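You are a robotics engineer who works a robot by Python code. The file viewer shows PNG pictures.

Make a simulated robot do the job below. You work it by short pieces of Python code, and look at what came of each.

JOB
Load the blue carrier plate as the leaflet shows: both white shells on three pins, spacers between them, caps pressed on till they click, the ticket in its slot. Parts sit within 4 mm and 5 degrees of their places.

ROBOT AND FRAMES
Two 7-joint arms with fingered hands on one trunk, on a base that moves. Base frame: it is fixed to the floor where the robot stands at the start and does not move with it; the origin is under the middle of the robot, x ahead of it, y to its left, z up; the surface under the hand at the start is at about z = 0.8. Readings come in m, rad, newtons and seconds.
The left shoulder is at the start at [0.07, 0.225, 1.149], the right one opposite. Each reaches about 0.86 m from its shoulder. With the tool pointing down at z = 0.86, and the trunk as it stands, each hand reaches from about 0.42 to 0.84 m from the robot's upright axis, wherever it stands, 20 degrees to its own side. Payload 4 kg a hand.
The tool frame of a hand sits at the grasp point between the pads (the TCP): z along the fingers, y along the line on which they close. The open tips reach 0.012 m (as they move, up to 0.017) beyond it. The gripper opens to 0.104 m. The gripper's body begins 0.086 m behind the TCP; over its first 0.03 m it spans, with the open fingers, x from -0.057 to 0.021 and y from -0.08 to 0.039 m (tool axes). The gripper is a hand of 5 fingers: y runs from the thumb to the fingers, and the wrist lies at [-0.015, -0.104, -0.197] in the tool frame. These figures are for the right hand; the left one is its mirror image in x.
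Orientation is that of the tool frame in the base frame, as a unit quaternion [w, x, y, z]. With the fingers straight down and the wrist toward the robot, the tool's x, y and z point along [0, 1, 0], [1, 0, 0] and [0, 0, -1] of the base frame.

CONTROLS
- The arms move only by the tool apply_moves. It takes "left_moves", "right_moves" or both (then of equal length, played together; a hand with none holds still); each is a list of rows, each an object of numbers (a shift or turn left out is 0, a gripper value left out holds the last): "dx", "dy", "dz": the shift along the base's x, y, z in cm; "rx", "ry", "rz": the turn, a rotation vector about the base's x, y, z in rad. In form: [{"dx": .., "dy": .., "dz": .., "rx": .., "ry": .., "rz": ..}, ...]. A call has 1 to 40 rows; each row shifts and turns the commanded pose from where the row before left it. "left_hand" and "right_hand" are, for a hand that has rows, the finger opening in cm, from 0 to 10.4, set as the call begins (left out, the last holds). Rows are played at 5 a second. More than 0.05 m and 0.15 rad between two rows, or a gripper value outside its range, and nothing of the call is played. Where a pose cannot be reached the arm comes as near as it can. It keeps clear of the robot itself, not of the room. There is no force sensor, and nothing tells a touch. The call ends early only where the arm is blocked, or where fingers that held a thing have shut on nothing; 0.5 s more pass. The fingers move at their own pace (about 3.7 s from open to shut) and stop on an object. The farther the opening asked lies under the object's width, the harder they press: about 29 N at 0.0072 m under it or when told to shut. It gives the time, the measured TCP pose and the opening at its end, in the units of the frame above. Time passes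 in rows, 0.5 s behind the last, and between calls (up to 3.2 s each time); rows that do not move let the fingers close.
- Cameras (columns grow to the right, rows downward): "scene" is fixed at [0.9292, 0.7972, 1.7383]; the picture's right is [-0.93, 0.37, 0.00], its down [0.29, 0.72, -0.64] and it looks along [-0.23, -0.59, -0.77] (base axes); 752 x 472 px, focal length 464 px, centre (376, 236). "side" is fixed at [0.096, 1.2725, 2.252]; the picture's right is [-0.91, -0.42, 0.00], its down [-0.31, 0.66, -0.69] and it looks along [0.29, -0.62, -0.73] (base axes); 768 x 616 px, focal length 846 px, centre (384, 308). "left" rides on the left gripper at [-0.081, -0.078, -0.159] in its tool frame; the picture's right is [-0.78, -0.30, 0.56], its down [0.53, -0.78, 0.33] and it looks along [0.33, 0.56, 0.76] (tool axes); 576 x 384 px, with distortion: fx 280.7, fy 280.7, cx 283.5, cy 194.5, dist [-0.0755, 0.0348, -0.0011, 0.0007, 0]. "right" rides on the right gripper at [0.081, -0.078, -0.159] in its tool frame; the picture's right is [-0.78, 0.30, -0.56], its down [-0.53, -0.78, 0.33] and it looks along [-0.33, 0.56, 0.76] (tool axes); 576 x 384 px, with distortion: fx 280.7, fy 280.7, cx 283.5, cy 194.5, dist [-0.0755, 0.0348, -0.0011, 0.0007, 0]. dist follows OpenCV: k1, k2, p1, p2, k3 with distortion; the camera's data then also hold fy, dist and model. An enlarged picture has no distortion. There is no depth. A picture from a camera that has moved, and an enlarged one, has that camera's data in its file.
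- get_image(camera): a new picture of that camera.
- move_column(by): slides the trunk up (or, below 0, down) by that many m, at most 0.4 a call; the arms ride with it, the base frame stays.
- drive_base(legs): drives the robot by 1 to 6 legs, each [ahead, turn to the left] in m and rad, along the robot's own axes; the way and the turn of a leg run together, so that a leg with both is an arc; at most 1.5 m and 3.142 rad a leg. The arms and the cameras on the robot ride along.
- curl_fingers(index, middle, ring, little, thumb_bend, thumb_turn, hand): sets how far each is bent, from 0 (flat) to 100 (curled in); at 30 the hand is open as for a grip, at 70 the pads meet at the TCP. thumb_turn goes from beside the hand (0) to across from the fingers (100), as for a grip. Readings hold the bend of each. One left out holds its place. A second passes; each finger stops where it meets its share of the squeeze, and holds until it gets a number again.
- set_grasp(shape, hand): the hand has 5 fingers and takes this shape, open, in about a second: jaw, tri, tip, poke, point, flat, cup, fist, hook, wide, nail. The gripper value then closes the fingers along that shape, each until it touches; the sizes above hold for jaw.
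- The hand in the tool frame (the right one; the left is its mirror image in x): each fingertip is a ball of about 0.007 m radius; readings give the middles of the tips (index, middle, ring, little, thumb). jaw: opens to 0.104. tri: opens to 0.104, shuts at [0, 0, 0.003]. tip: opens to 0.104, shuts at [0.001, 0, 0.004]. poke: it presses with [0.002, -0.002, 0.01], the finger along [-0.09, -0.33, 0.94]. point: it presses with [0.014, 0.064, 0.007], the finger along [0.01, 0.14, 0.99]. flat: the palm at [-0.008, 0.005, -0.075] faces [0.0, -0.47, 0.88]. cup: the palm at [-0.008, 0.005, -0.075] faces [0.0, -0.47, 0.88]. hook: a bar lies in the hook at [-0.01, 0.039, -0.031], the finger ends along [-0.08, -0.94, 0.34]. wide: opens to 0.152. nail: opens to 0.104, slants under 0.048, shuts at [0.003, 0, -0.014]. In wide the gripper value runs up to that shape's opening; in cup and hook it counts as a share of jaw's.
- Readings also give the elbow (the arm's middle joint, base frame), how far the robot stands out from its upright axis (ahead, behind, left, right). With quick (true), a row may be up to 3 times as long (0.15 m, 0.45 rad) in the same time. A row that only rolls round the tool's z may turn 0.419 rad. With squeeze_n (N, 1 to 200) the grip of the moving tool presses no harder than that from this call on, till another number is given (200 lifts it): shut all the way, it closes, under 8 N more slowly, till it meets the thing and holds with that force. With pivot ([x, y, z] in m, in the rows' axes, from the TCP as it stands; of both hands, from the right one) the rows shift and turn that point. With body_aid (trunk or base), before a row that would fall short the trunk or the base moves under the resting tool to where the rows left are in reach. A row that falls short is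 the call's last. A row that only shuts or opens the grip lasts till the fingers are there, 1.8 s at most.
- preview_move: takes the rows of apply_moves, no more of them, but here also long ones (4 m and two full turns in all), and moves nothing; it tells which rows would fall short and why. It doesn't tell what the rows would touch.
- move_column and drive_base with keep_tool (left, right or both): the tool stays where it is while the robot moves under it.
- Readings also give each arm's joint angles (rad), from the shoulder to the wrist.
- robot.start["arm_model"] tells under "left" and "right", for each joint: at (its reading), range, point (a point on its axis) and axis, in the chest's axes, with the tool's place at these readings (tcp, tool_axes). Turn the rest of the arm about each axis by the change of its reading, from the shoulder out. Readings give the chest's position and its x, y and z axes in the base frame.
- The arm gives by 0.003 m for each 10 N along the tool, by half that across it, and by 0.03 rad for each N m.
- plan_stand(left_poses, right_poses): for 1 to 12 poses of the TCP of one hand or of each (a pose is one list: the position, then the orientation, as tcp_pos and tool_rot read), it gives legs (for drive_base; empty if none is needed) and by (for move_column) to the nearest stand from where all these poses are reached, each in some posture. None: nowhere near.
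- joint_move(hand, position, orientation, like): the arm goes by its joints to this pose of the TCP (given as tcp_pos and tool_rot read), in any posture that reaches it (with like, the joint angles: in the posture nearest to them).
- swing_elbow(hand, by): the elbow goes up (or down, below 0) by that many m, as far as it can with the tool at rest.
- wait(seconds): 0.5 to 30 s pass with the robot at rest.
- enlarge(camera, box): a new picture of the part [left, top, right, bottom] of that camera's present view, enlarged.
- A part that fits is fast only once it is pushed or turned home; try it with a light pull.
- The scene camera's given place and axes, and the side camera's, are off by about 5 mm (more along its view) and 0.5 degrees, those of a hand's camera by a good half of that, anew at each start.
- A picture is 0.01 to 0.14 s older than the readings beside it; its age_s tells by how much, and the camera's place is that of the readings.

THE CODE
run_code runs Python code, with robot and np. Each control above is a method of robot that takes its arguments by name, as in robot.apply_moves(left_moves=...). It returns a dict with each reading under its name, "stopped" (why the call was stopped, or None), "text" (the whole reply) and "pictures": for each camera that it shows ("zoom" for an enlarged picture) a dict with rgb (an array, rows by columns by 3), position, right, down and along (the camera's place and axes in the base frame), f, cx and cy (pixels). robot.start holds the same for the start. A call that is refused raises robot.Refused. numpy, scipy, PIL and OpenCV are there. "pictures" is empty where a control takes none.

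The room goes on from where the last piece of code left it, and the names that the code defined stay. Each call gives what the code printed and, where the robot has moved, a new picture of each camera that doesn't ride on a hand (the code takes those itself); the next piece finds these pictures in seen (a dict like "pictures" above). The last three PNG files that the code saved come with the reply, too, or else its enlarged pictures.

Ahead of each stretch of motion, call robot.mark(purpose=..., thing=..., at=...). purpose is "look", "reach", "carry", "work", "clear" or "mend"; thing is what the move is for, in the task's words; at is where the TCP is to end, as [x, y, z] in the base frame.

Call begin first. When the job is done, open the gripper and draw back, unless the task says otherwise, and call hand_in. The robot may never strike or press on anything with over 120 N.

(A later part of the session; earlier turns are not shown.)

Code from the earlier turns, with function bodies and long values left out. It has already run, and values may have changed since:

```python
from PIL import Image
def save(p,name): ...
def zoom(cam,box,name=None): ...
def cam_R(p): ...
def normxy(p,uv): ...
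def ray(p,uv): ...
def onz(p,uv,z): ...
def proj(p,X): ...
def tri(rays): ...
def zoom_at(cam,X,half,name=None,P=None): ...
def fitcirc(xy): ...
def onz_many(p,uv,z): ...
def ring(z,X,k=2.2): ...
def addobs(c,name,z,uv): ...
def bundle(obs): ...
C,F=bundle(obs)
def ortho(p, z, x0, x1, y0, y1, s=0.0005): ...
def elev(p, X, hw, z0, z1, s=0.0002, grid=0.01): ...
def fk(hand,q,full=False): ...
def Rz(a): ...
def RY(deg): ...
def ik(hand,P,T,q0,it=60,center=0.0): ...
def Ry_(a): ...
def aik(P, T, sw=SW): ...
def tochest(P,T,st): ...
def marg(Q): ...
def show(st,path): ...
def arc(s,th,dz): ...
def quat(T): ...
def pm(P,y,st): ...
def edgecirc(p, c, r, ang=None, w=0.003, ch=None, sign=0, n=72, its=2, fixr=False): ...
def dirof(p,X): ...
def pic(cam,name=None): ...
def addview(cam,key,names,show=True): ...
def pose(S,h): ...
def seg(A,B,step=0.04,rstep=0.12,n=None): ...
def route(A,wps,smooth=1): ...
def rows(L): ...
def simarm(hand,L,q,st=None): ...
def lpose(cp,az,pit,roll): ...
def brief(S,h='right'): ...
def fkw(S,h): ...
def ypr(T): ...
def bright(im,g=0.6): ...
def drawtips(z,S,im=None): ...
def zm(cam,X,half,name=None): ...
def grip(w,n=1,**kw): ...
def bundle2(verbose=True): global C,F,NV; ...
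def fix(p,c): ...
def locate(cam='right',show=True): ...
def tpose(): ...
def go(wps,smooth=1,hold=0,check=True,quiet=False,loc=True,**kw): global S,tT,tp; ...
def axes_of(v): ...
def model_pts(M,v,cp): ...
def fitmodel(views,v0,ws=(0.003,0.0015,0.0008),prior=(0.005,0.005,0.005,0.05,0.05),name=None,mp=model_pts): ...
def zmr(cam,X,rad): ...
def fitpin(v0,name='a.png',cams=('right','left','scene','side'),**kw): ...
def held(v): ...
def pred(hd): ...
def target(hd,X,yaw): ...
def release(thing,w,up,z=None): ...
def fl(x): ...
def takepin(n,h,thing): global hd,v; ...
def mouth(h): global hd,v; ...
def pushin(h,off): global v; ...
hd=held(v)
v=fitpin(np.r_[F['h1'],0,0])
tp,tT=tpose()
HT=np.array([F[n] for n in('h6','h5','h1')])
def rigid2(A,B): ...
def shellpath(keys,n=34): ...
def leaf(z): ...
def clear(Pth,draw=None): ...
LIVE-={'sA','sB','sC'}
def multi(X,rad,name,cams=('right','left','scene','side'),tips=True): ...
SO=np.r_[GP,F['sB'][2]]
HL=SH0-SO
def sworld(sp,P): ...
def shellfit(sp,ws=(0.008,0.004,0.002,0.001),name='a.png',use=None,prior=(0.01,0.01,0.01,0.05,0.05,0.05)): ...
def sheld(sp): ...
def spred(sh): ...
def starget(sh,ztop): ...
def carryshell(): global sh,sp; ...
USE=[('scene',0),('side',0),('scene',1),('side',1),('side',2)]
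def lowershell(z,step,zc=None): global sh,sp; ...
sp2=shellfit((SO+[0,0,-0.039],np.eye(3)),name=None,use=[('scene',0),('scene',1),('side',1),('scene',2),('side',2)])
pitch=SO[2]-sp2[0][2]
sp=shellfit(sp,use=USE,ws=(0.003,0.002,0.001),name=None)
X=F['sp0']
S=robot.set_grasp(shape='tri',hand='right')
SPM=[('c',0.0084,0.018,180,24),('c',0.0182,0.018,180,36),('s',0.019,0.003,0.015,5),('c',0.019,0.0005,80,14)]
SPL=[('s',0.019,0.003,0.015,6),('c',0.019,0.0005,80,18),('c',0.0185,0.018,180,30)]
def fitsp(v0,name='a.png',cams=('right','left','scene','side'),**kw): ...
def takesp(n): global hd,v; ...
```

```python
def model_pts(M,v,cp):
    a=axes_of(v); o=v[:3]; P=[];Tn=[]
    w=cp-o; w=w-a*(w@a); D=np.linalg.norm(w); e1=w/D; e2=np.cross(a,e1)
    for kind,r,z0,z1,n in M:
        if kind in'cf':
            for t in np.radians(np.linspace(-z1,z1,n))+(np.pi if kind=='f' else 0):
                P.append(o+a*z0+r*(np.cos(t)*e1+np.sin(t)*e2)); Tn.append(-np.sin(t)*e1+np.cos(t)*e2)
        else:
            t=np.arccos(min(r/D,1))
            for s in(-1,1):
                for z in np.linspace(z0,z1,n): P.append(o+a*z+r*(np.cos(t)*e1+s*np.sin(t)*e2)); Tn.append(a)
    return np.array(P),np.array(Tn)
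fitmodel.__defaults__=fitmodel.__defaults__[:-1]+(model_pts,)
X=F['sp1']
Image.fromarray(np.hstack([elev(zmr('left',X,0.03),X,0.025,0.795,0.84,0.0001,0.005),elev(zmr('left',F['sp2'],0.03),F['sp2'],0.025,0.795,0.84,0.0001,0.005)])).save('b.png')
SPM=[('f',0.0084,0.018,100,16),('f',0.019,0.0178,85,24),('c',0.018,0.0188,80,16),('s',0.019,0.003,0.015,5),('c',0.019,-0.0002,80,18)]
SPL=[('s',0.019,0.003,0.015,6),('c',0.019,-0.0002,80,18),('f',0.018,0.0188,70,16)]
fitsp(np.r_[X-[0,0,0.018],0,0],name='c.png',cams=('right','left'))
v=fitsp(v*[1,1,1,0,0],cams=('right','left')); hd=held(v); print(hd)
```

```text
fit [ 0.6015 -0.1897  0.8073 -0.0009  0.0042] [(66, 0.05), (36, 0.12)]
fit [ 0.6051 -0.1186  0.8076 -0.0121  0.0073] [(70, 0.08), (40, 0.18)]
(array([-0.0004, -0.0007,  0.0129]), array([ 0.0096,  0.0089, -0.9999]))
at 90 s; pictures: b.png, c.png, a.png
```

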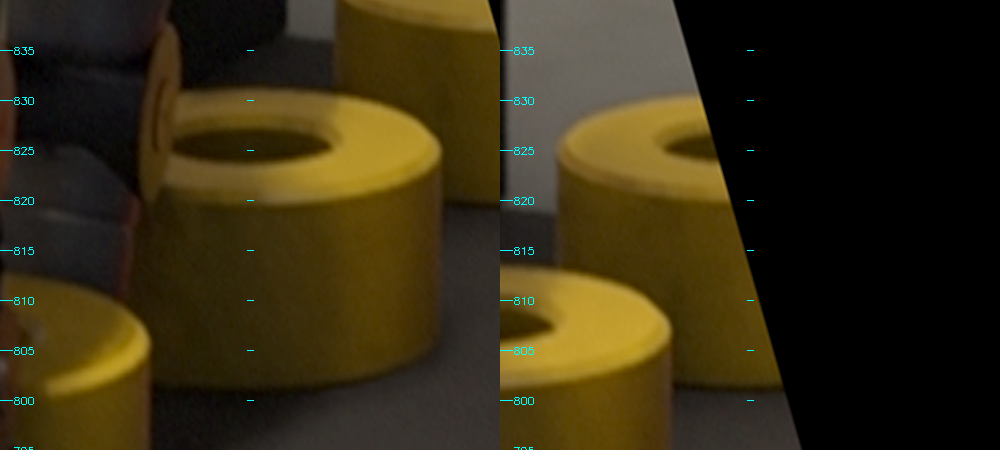

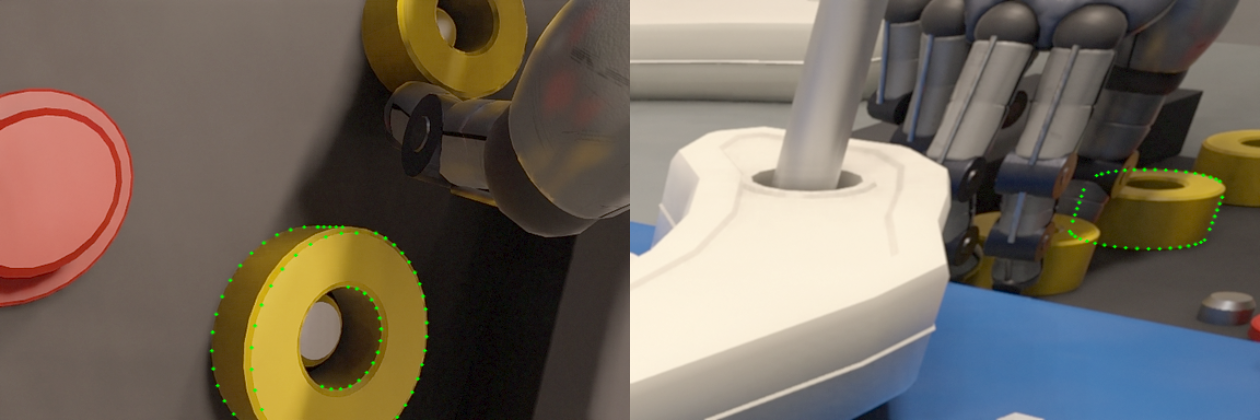

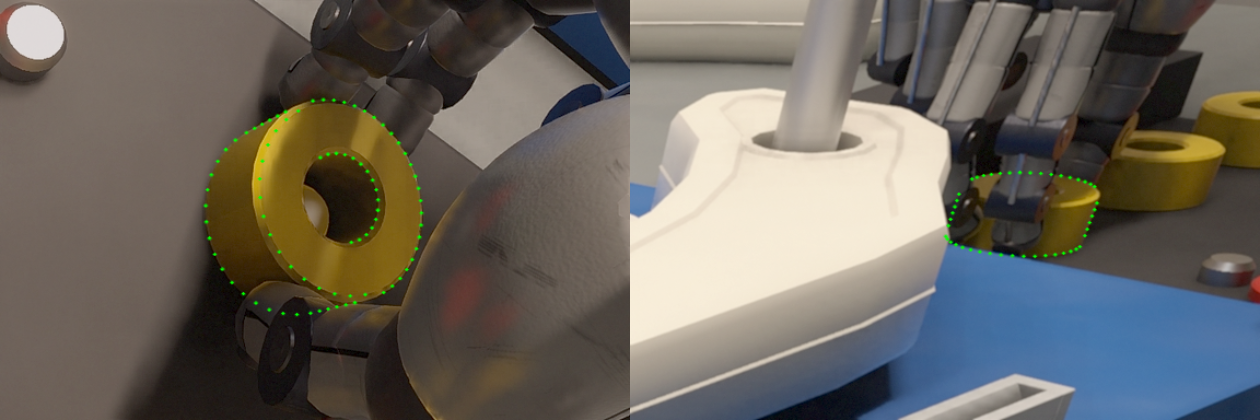

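```python
PTM=[('c',0.0055,0,180,24),('s',0.008,-0.05,-0.008,10),('c',0.008,-0.004,80,12)]
PTL=[('s',0.008,-0.06,-0.008,12),('f',0.0055,0,70,8)]
PT={}
for i,h in enumerate(['h6','h5','h1']):
    X=F[h]+[0,0,0.1302]
    x=fitmodel([(zmr(k,X-[0,0,0.02],0.05),PTL if k=='left' else PTM) for k in('left','scene','side')],np.r_[X,0,0],ws=(0.002,0.001,0.0006),prior=(0.003,0.003,0.003,0.005,0.005),name='c.png')
    PT[h]=x[:3]; F['pin%d'%(i+3)]=x[:3]; LIVE.add('pin%d'%(i+3)); print(h,(x[:3]-F[h])*1000)
def carrysp(h,thing,via):
    global v,hd
    Tg=target(hd,PT[h]+[0,0,0.008],90); robot.mark(purpose='carry',thing=thing,at=fl([*Tg[0][:2],0.9]))
    go([(tp+[0,0,0.03],tT,0.011)]+[(p,RY(90),0.046) for p in via]+[(Tg[0]+[0,-0.005,0.018],Tg[1],0.046),(Tg[0],Tg[1],0.01)],smooth=1)
    locate('left',False); v=fitsp(pred(hd)); print('off',(v[:3]-PT[h])*1000,held(v))
carrysp('h6','first spacer',[(0.66,-0.06,0.95),(0.69,0.08,1.0)])
```

```text
fit [ 0.6983  0.4631  0.9633 -0.0026 -0.0048] [(31, 0.09), (55, 0.06), (53, 0.37)]
h6 [  0.5664   0.2191 129.8696]
fit [ 0.6054  0.4072  0.9634  0.0004 -0.0027] [(31, 0.27), (56, 0.15), (55, 0.08)]
h5 [ -0.1241  -0.1281 129.9052]
fit [ 0.5938  0.0518  0.9635 -0.003   0.0006] [(28, 0.09), (54, 0.18), (54, 0.16)]
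h1 [  0.2139   0.0936 130.0881]
locate right ['pin4'] shift [-0.2  0.7  0.1] [0.1 0.  0.1] max res 0.1
t 95.0 rows 21 stopped None | tcp [0.6978 0.4669 0.9849] err [-0.2  3.1  0.7] rot [-3.5  1.4 -1.9] w 0.0302
  tips [[0.0093, 0.0192, 0.0044], [-0.0089, 0.0204, 0.0037], [0.0001, -0.025, 0.0023]] q [ 0.73  0.23 -0.74  1.2  -2.33  1.03  2.83] el [0.6219, 0.0656, 1.1679] trunk 0.042
fit [ 0.6982  0.4658  0.9722 -0.0099  0.003 ] [(72, 0.07), (39, 0.17), (33, 0.51), (58, 0.2)]
off [-0.0644  2.6156  8.8982] (array([-0.0005, -0.0012,  0.0127]), array([ 0.0209,  0.0084, -0.9997]))
at 95 s; pictures: scene, side, c.png, a.png
```

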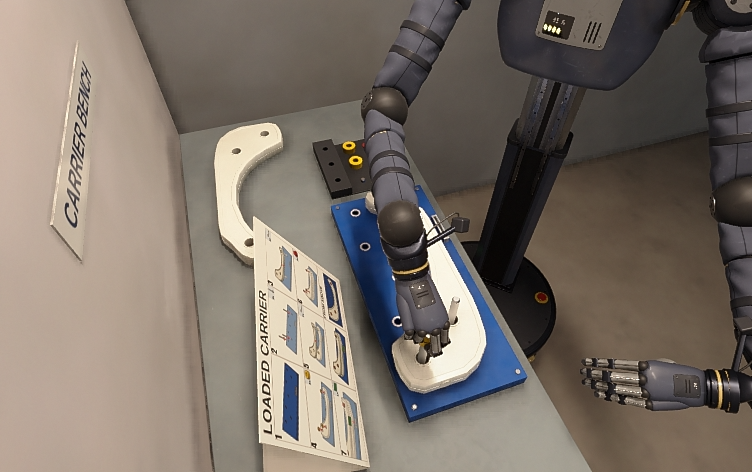

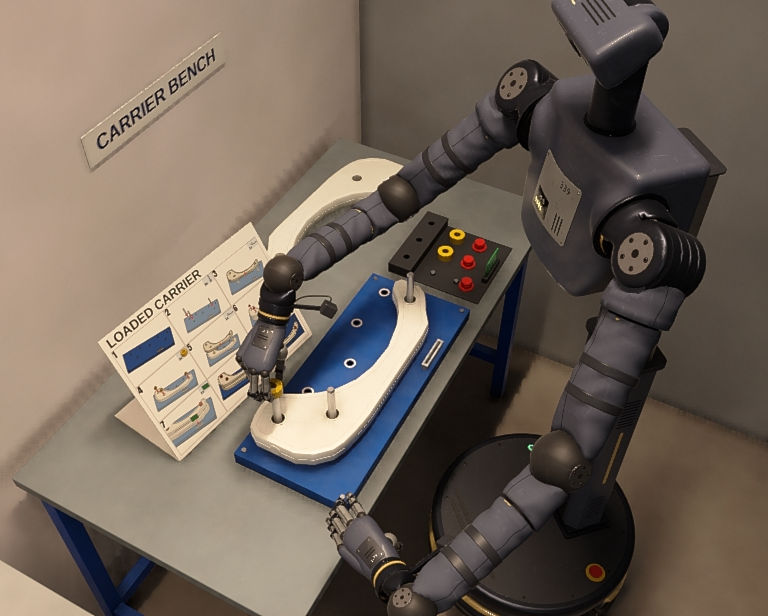

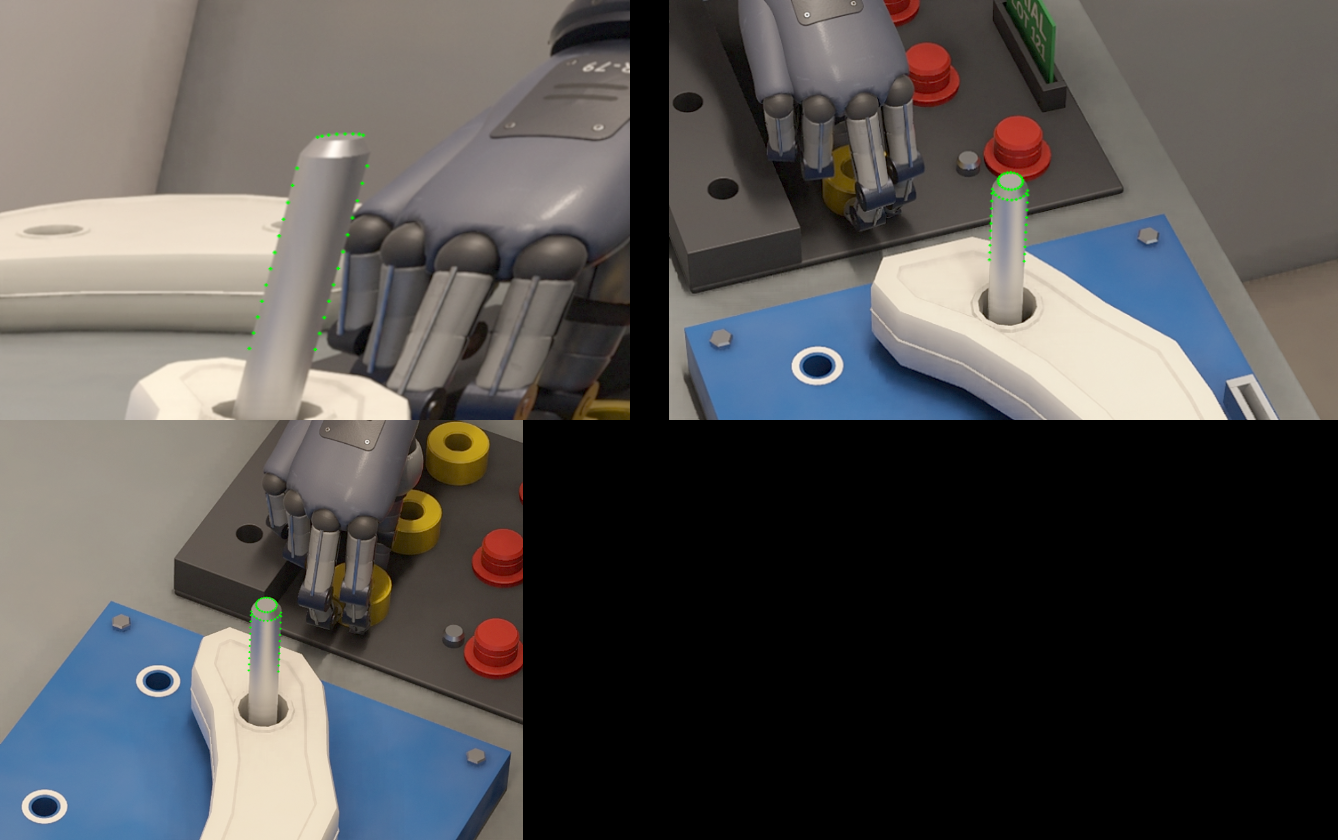

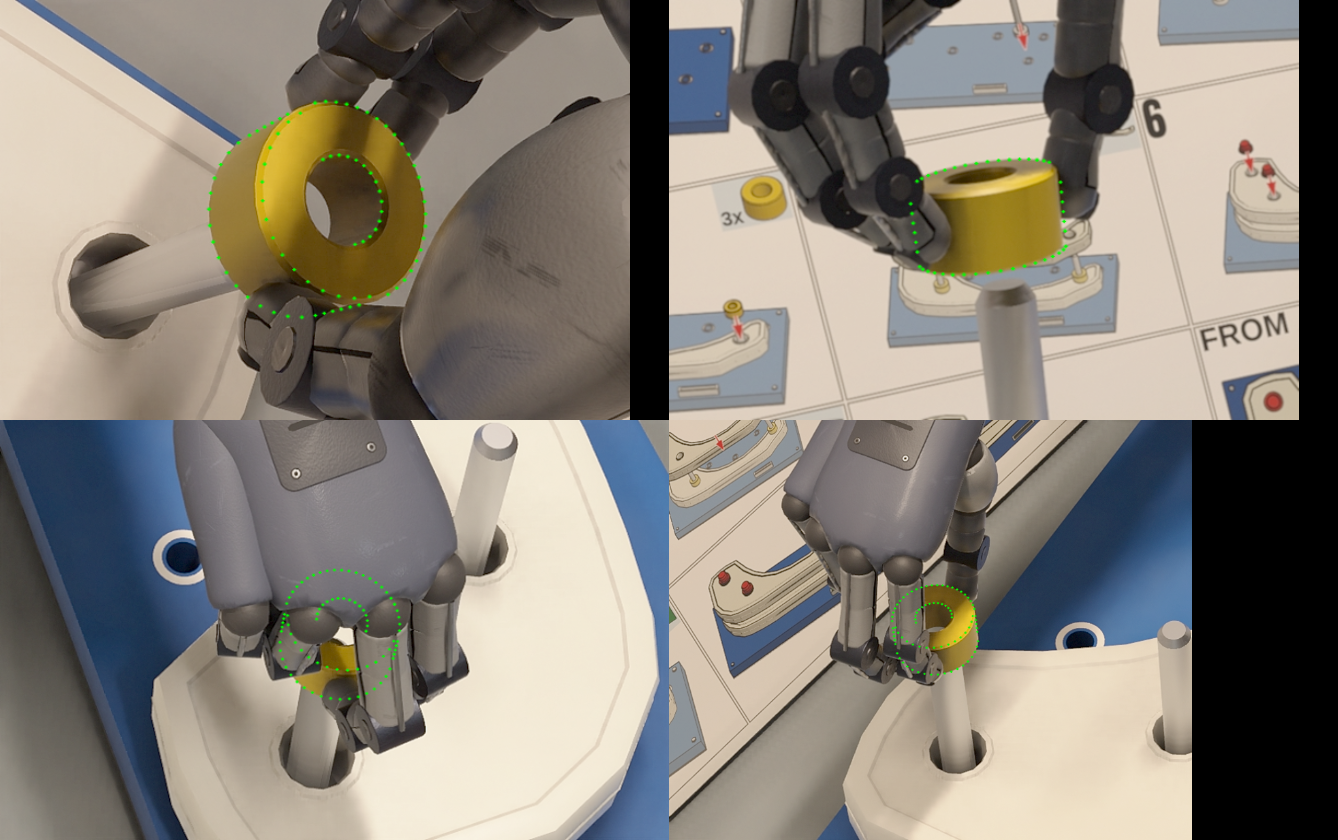

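```python
CS=('right','left','side')
def spto(h,dz,gain=0.85,step=0.005,first=0.5):
    global v,hd
    hd=held(v); Tg=target(hd,PT[h]+[0,0,dz],ypr(tT)[0]); P=Tg[0].copy(); P[:2]=tp[:2]+gain*(P[:2]-tp[:2])
    P1=P.copy(); P1[2]=max(tp[2]+(P[2]-tp[2])*first,tp[2]-0.004)
    go([(P1,Tg[1]),(P,Tg[1],step)],smooth=0,quiet=True)
    locate('left',False); v=fitsp(pred(hd),cams=CS); print('off',(v[:3]-PT[h])*1000,held(v)); return v[:3]-PT[h]
off=spto('h6',0.001)
```

```text
t 95.8 rows 2 stopped None | tcp [0.6976 0.464  0.975 ] err [-0.4 -0.6 -2.1] rot [-0.1 -0.1 -0.6] w 0.0302
fit [ 0.6979  0.4627  0.9624 -0.0081  0.0025] [(72, 0.11), (37, 0.17), (68, 0.26)]
off [-0.3605 -0.4061 -0.8831] (array([-0.0006, -0.0014,  0.0125]), array([ 0.0289,  0.0107, -0.9995]))
at 96 s; pictures: scene, side, a.png
```

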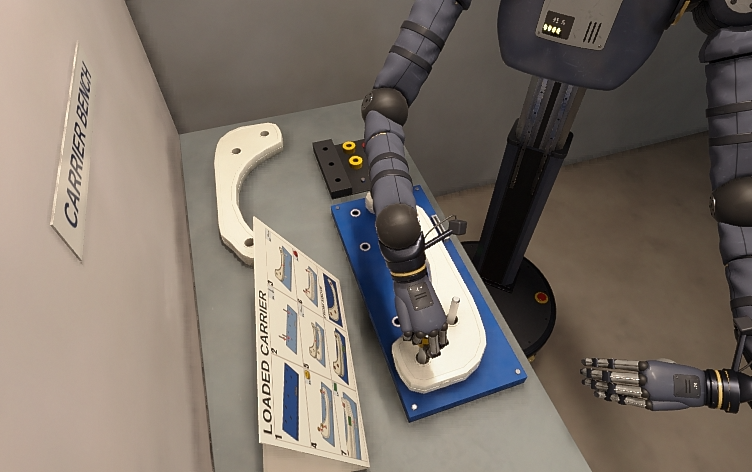

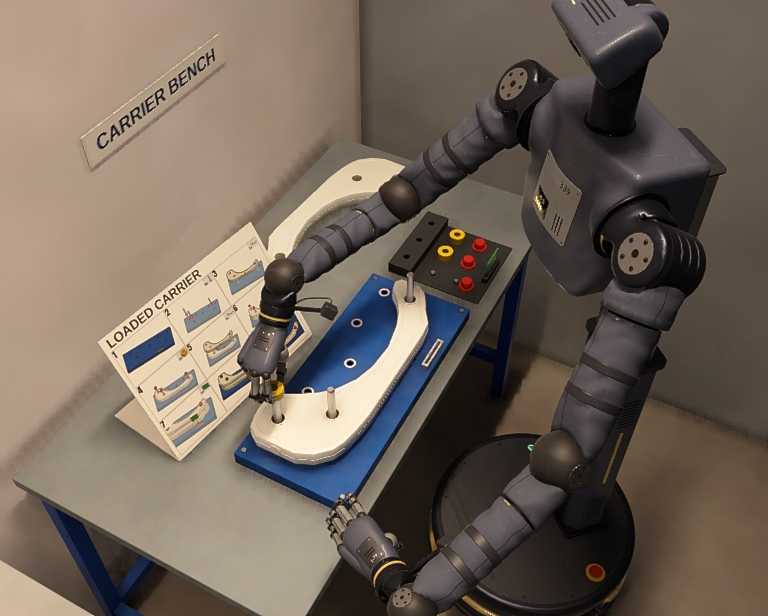

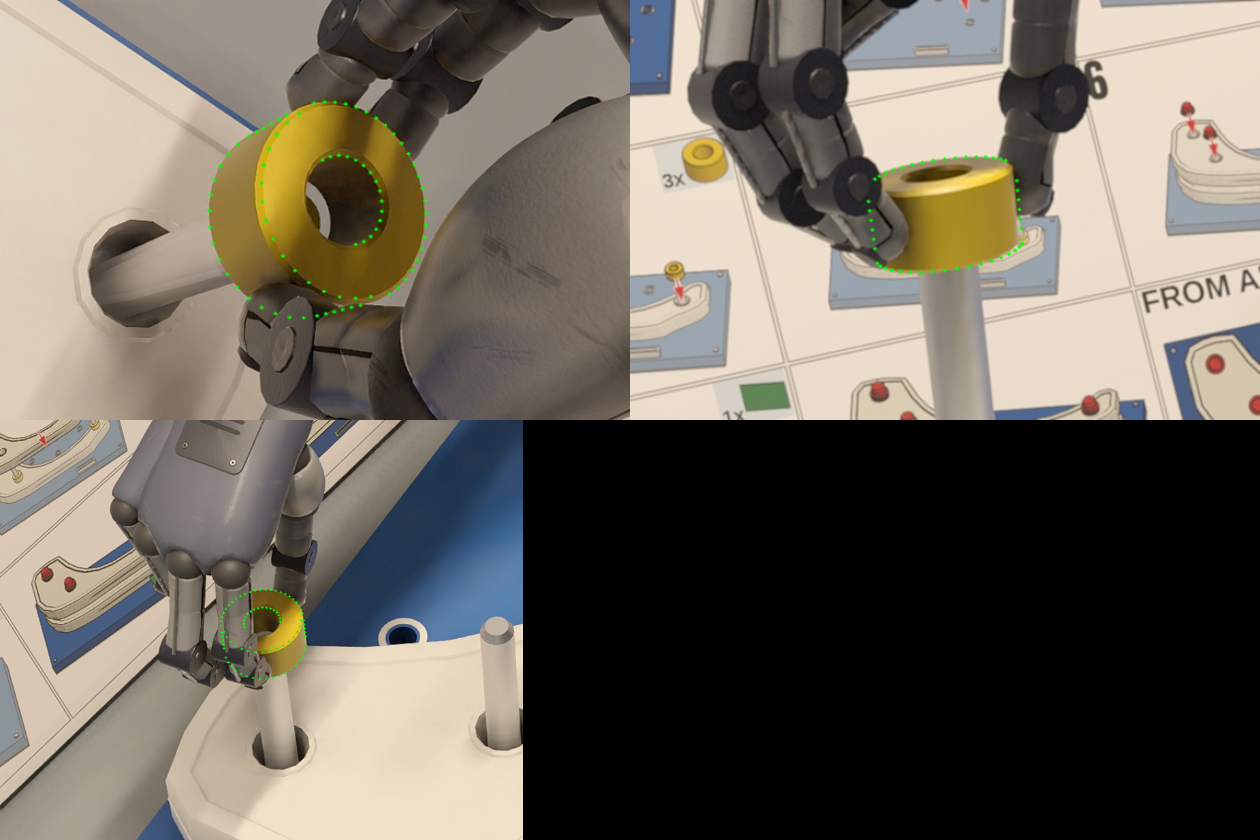

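```python
LIVE.discard('pin3'); off=spto('h6',-0.05,step=0.009); multi(tp+[0,0,0.035],0.06,'b.png',cams=('left','right'))
```

```text
t 97.6 rows 7 stopped None | tcp [0.6996 0.4647 0.9277] err [1.6 0.4 1.9] rot [ 0.7 -1.6  3.3] w 0.0303
fit [ 0.7003  0.4642  0.914  -0.0534 -0.0312] [(64, 0.13), (35, 0.27), (54, 0.36)]
off [  2.0412   1.1117 -49.351 ] (array([-0.0011, -0.0006,  0.0137]), array([ 0.0805, -0.0197, -0.9966]))
at 98 s; pictures: scene, side, a.png, b.png
```

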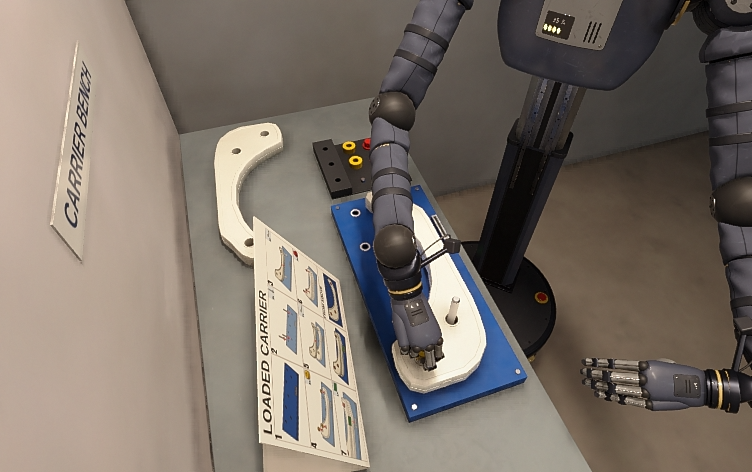

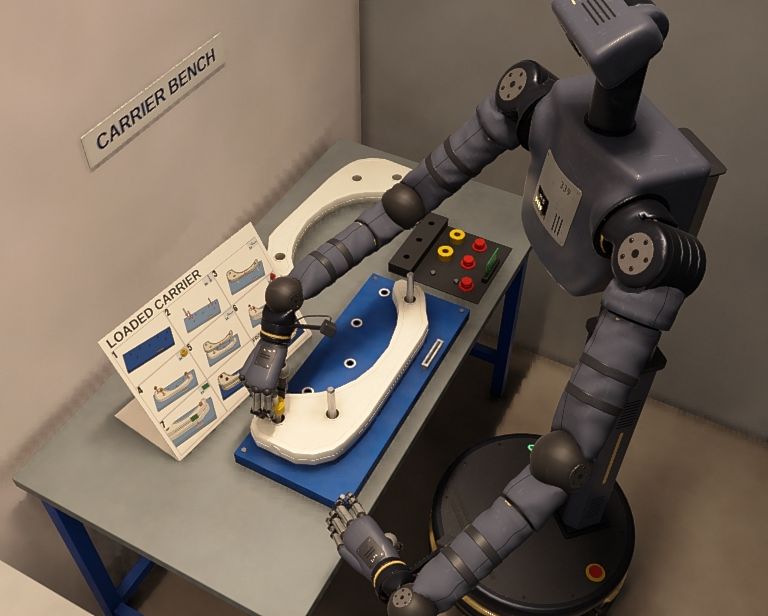

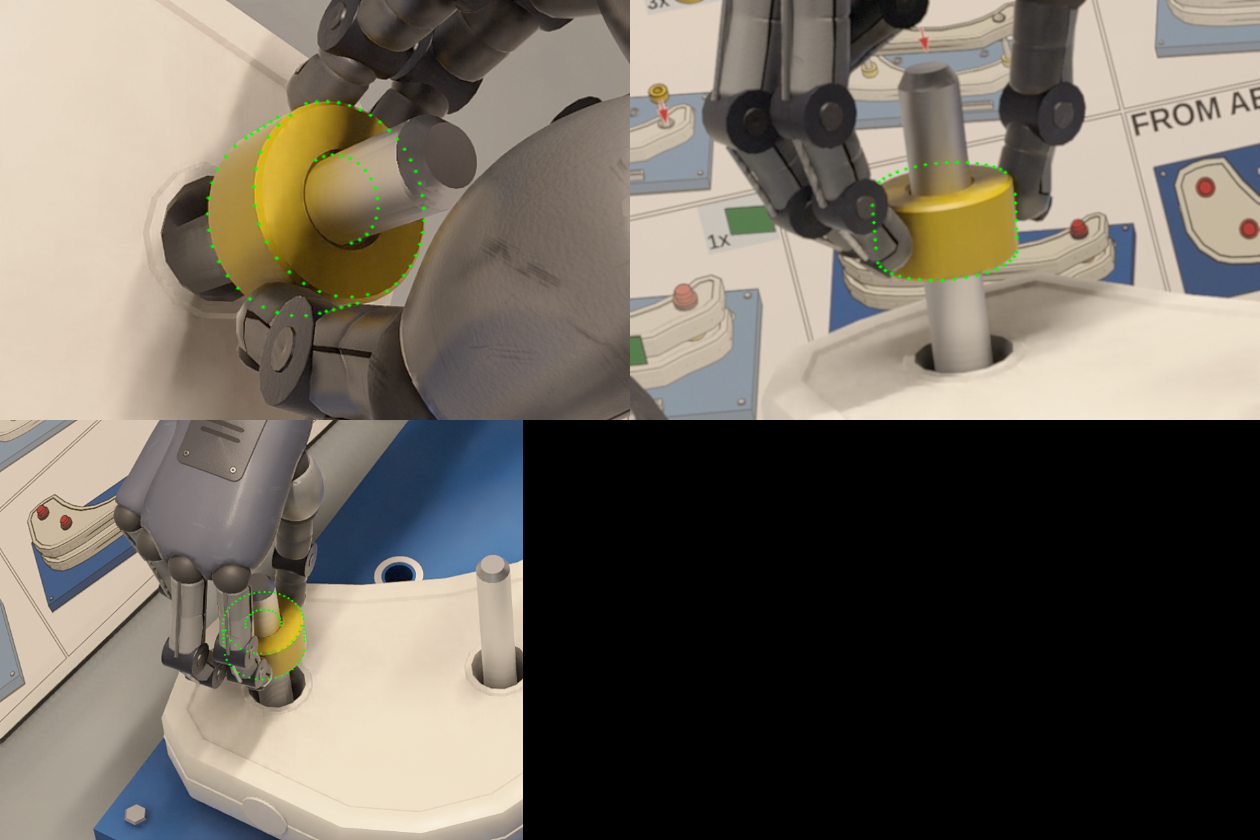

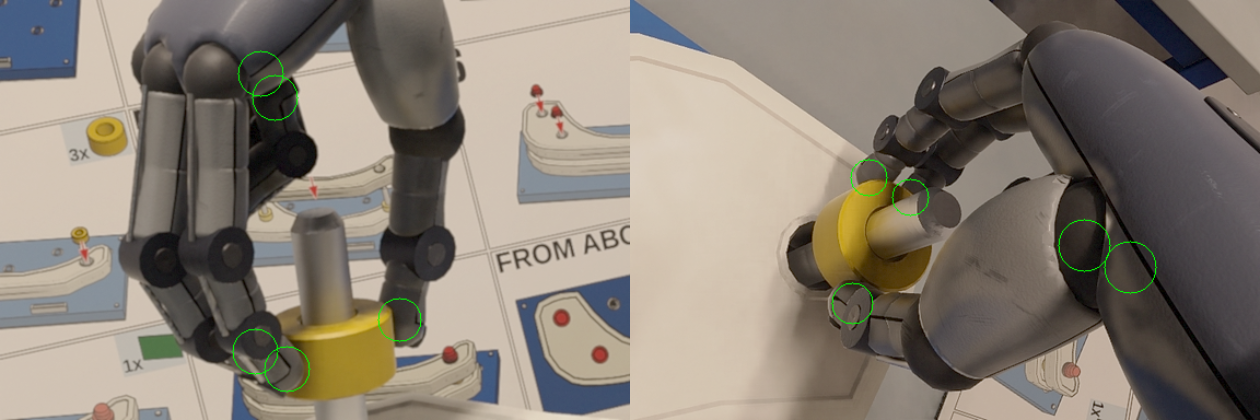

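```python
go([(tp+[-0.0013,-0.0006,-0.0265],tT,0.009)],smooth=0,quiet=True)
locate('left',False); v=fitsp(pred(held(v)) if False else np.r_[PT['h6'][:2],tp[2]-0.013,0,0],cams=CS); print((v[:3]-PT['h6'])*1000); multi(tp+[0,0,0.035],0.06,'b.png',cams=('left','right'))
if v[2]<0.891:
    release('first spacer',5.0,0.09); locate('left',False); v=fitsp(np.r_[PT['h6'][:2],0.8862,0,0],cams=('left','scene','side'),name='c.png'); LIVE.add('pin3')
```

```text
t 98.7 rows 3 stopped None | tcp [0.6977 0.4636 0.9011] err [-0.6 -0.4 -0.1] rot [ 0.4 -0.3 -1.6] w 0.0302
fit [ 0.6983  0.4632  0.8862 -0.0355 -0.024 ] [(57, 0.2), (30, 0.18), (49, 0.49)]
[  0.0324   0.0367 -77.1293]
t 101.0 rows 5 stopped None | tcp [0.6977 0.4616 0.9922] err [ 0.  -2.   1.1] rot [-0.5 -3.  -2.8] w 0.0495
fit [ 0.6977  0.4628  0.8855 -0.039   0.0488] [(32, 0.17), (64, 0.21), (67, 0.28)]
at 101 s; pictures: scene, side, a.png, b.png, c.png
```

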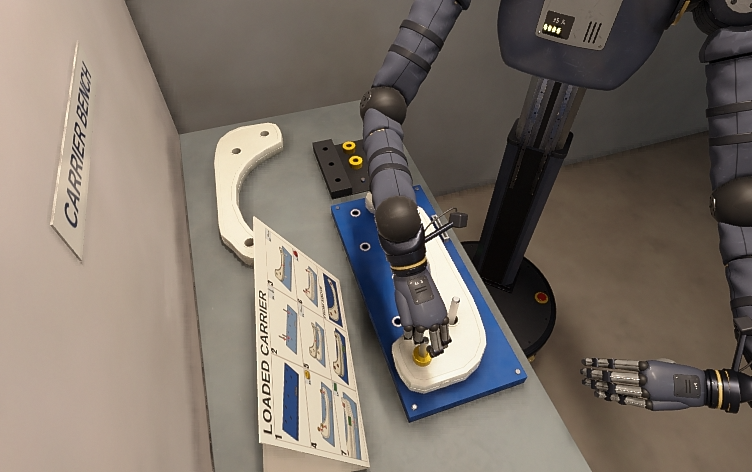

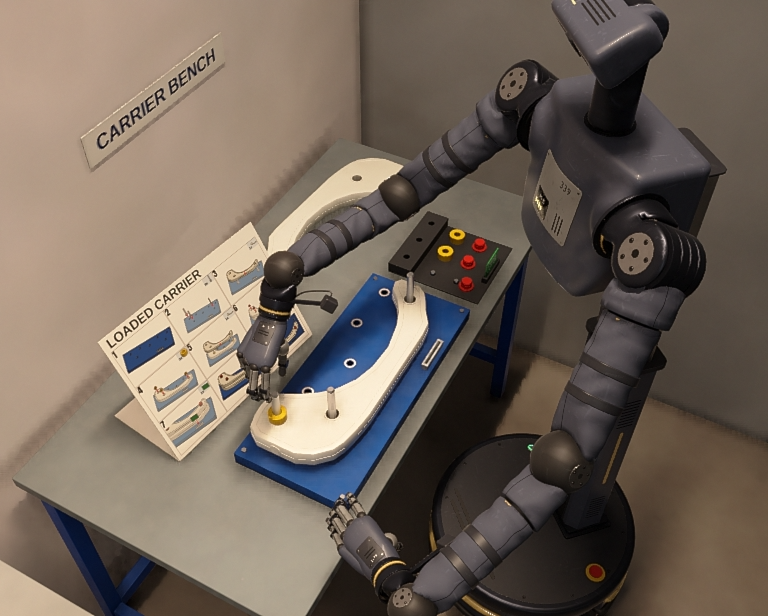

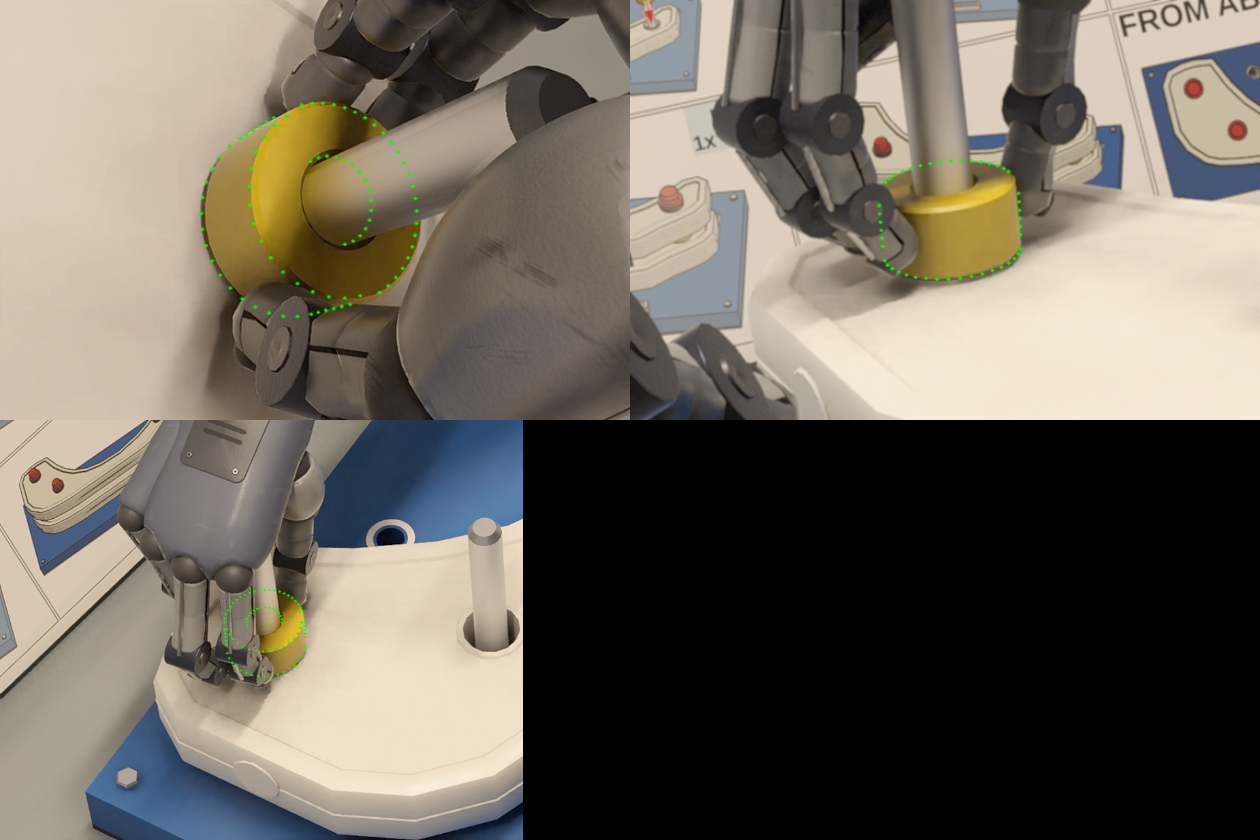

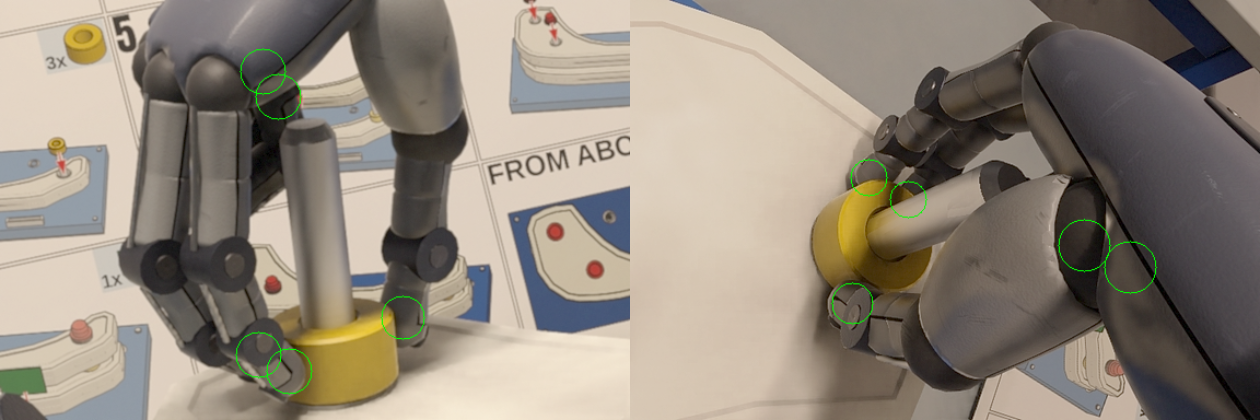

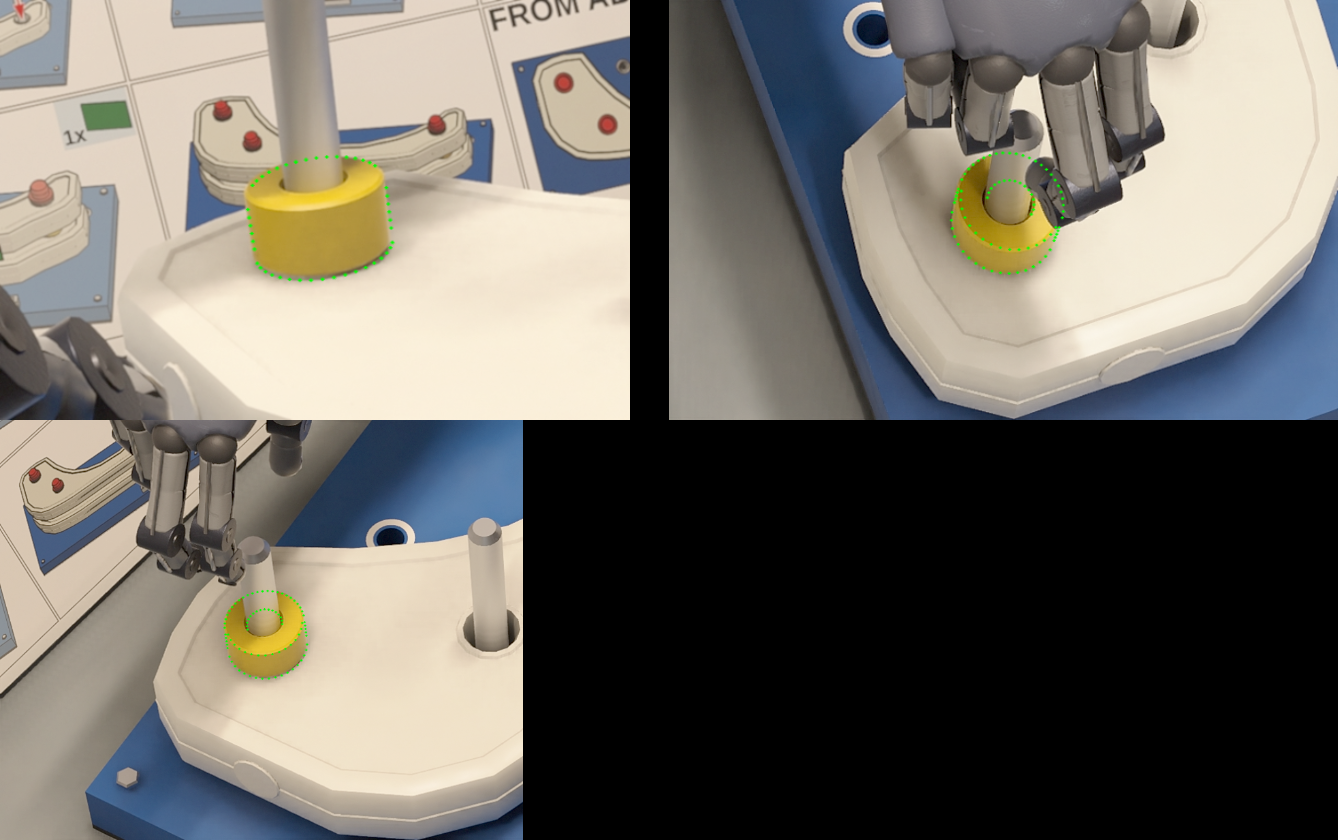

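```python
def reachsp(n,thing,via):
    X=F[n]; robot.mark(purpose='reach',thing=thing,at=fl([X[0],X[1],0.821]))
    go([(p,RY(90),0.046) for p in via]+[(np.r_[X[0]+0.003,X[1]+0.008,0.89],RY(90),0.046),(np.r_[X[0],X[1]+0.0015,0.845],RY(90),0.023)],smooth=1,right_hand=5.0)
reachsp('sp1','second spacer',[(0.68,0.05,0.995),(0.635,-0.12,0.95)])
takesp('sp1'); assert 0.027<S['right_gripper_width']<0.036
carrysp('h5','second spacer',[(0.63,-0.12,0.94),(0.65,0.0,1.003)])
```

```text
locate right ['cap0', 'cap1', 'cap2', 'h0', 'sp1', 'sp2'] shift [ 0.6  0.5 -0.1] [ 0.1 -0.2  0. ] max res 0.3
t 105.6 rows 17 stopped None | tcp [ 0.6011 -0.184   0.8437] err [-0.3  4.1 -1.3] rot [-2.2  4.6  0.1] w 0.0495
  tips [[0.0079, 0.0324, 0.0041], [-0.009, 0.0313, 0.0043], [0.0004, -0.0334, 0.0031]] q [ 0.62  1.45 -2.3   1.56  0.99  0.67 -0.22] el [0.6458, -0.2691, 1.3508] trunk 0.042
t 106.5 rows 3 stopped None | tcp [ 0.6019 -0.1913  0.8221] err [ 0.5 -1.7  1.6] rot [5.7 0.6 0.7] w 0.0495
spacer top in tool [ 0.0005  0.0017 -0.003 ]
locate right ['cap0', 'cap1', 'cap2', 'h0', 'sp2'] shift [-0.3 -0.6 -0.5] [0.3 0.1 0.1] max res 0.6
t 108.0 rows 1 stopped None | tcp [ 0.6017 -0.1917  0.822 ] err [-0.2 -0.3 -0.1] rot [-0.7 -0.1 -0.3] w 0.0298
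  tips [[0.0086, 0.0209, 0.0042], [-0.0081, 0.0204, 0.0033], [-0.0006, -0.0232, 0.0029]] q [ 0.45  1.37 -2.18  1.45  1.01  0.74 -0.21] el [0.6446, -0.2611, 1.3288] trunk 0.042
fit [ 0.6014 -0.1919  0.8078  0.0092  0.0061] [(75, 0.06), (34, 0.15)]
(array([ 0.0002, -0.0003,  0.0141]), array([-0.0086,  0.0111, -0.9999]))
locate right ['h4'] shift [-0.2  0.5 -0.1] [0.2 0.  0. ] max res 0.0
t 113.3 rows 20 stopped None | tcp [0.6048 0.4066 0.9845] err [-0.8 -0.7 -0.9] rot [-0.7  4.2  0.5] w 0.0309
  tips [[0.0086, 0.0209, 0.0042], [-0.009, 0.0203, 0.0028], [-0.0004, -0.025, 0.0031]] q [ 0.5   0.36 -0.8   1.68  0.62 -1.12 -0.04] el [0.5967, -0.0069, 1.1339] trunk 0.042
fit [ 0.6052  0.4059  0.9698 -0.0283  0.0028] [(69, 0.09), (41, 0.15), (46, 0.42), (56, 0.22)]
off [-0.2107 -1.2867  6.3996] (array([-0.0004, -0.0009,  0.0148]), array([ 0.0238,  0.0131, -0.9996]))
at 113 s; pictures: scene, side, a.png
```

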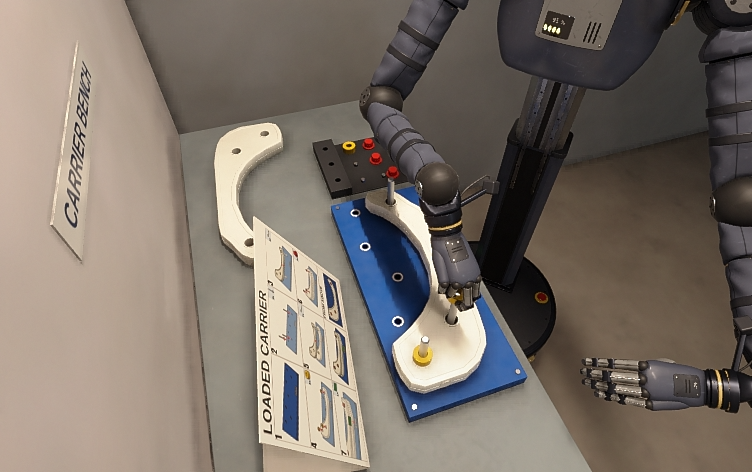

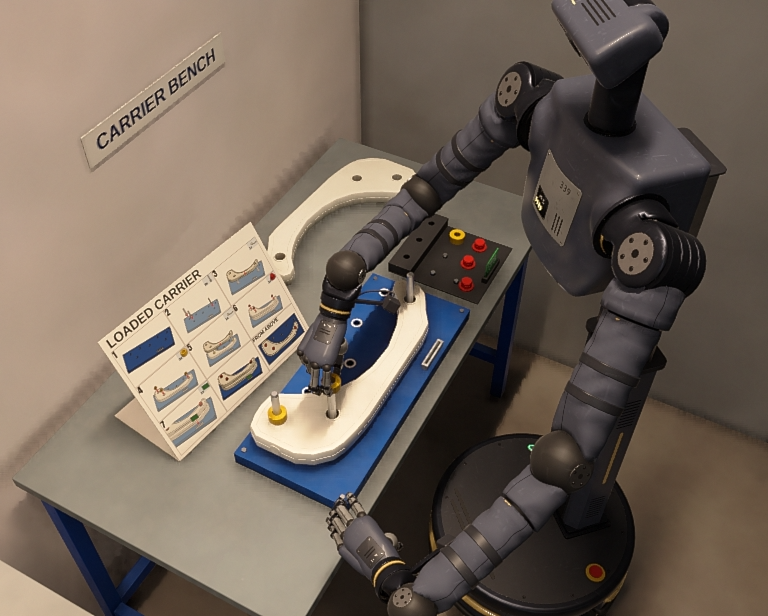

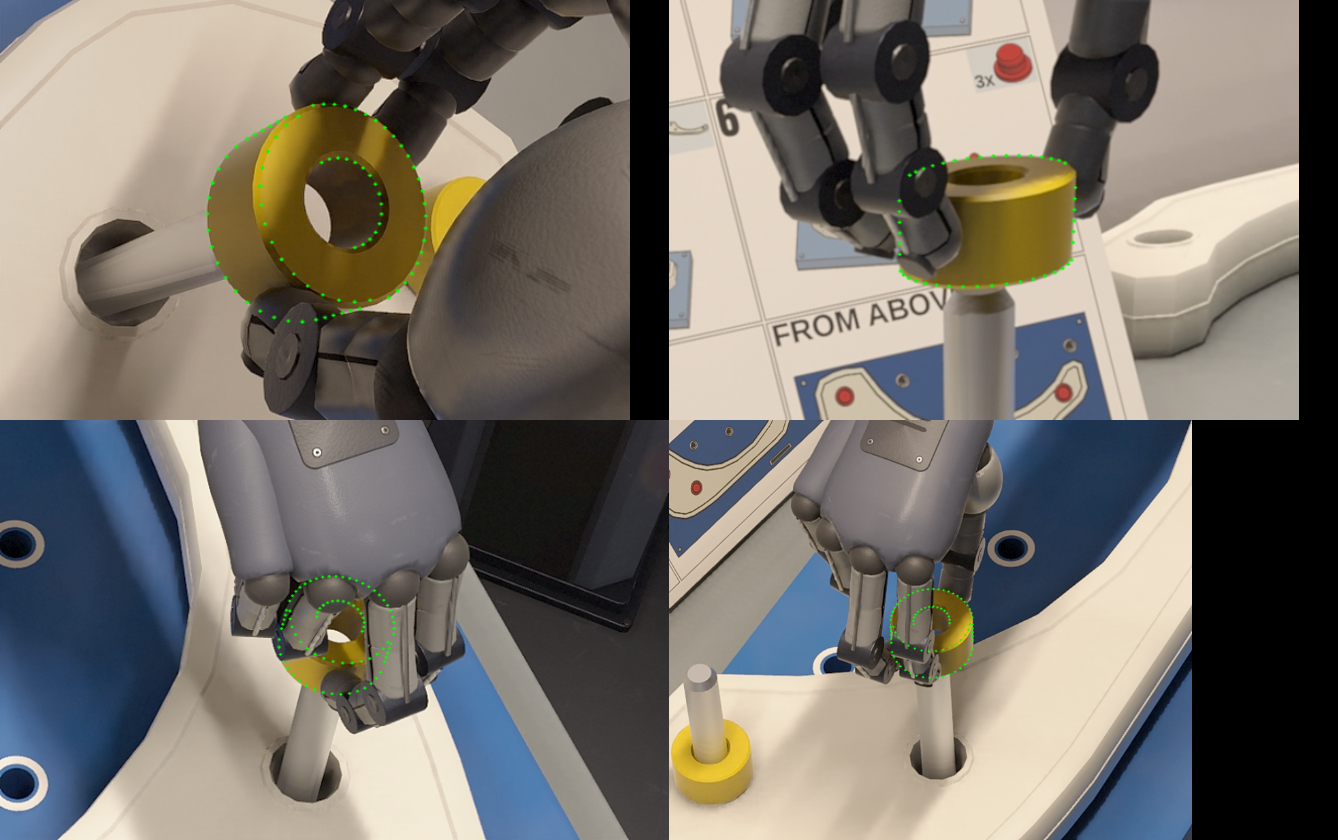

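```python
def finishsp(h,thing,k):
    global v
    LIVE.discard(k); off=spto(h,-0.014,step=0.0055)
    assert np.hypot(*off[:2])<0.002 and abs(off[2]+0.014)<0.004 and np.hypot(*v[3:])<0.08
    go([(tp+[-0.7*off[0],-0.7*off[1],0.8868-v[2]],tT,0.011)],smooth=0,quiet=True)
    locate('left',False); v=fitsp(np.r_[PT[h][:2],tp[2]-hd[0][2],0,0],cams=CS,name='b.png'); print((v[:3]-PT[h])*1000)
    assert v[2]<0.892
    release(thing,5.0,0.09); locate('left',False); v=fitsp(np.r_[PT[h][:2],0.8862,0,0],cams=('left','side'),name='c.png'); LIVE.add(k)
finishsp('h5','second spacer','pin4')
```

```text
t 114.7 rows 4 stopped None | tcp [0.6064 0.4086 0.9642] err [1.1 0.9 0. ] rot [-0.9 -4.3 -0.7] w 0.0309
fit [ 0.6063  0.4076  0.95   -0.0313 -0.0039] [(77, 0.14), (39, 0.3), (63, 0.29)]
off [  0.9186   0.3639 -13.3585] (array([-0.0002, -0.0012,  0.0141]), array([ 0.0508,  0.0083, -0.9987]))
t 116.3 rows 6 stopped None | tcp [0.6047 0.4077 0.8999] err [-1.  -0.7 -1. ] rot [-2.5 -0.4 -1.9] w 0.0314
fit [ 0.605   0.4064  0.8858 -0.072   0.023 ] [(62, 0.3), (36, 0.22), (56, 0.36)]
[ -0.4389  -0.7715 -77.5986]
t 118.7 rows 5 stopped None | tcp [0.6034 0.407  0.9908] err [-1.3 -0.7  0.9] rot [ 0.9 -1.1  1.1] w 0.049
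fit [ 0.6062  0.4056  0.8855 -0.0815  0.0374] [(39, 0.26), (59, 0.24)]
at 119 s; pictures: scene, side, a.png, b.png, c.png
```

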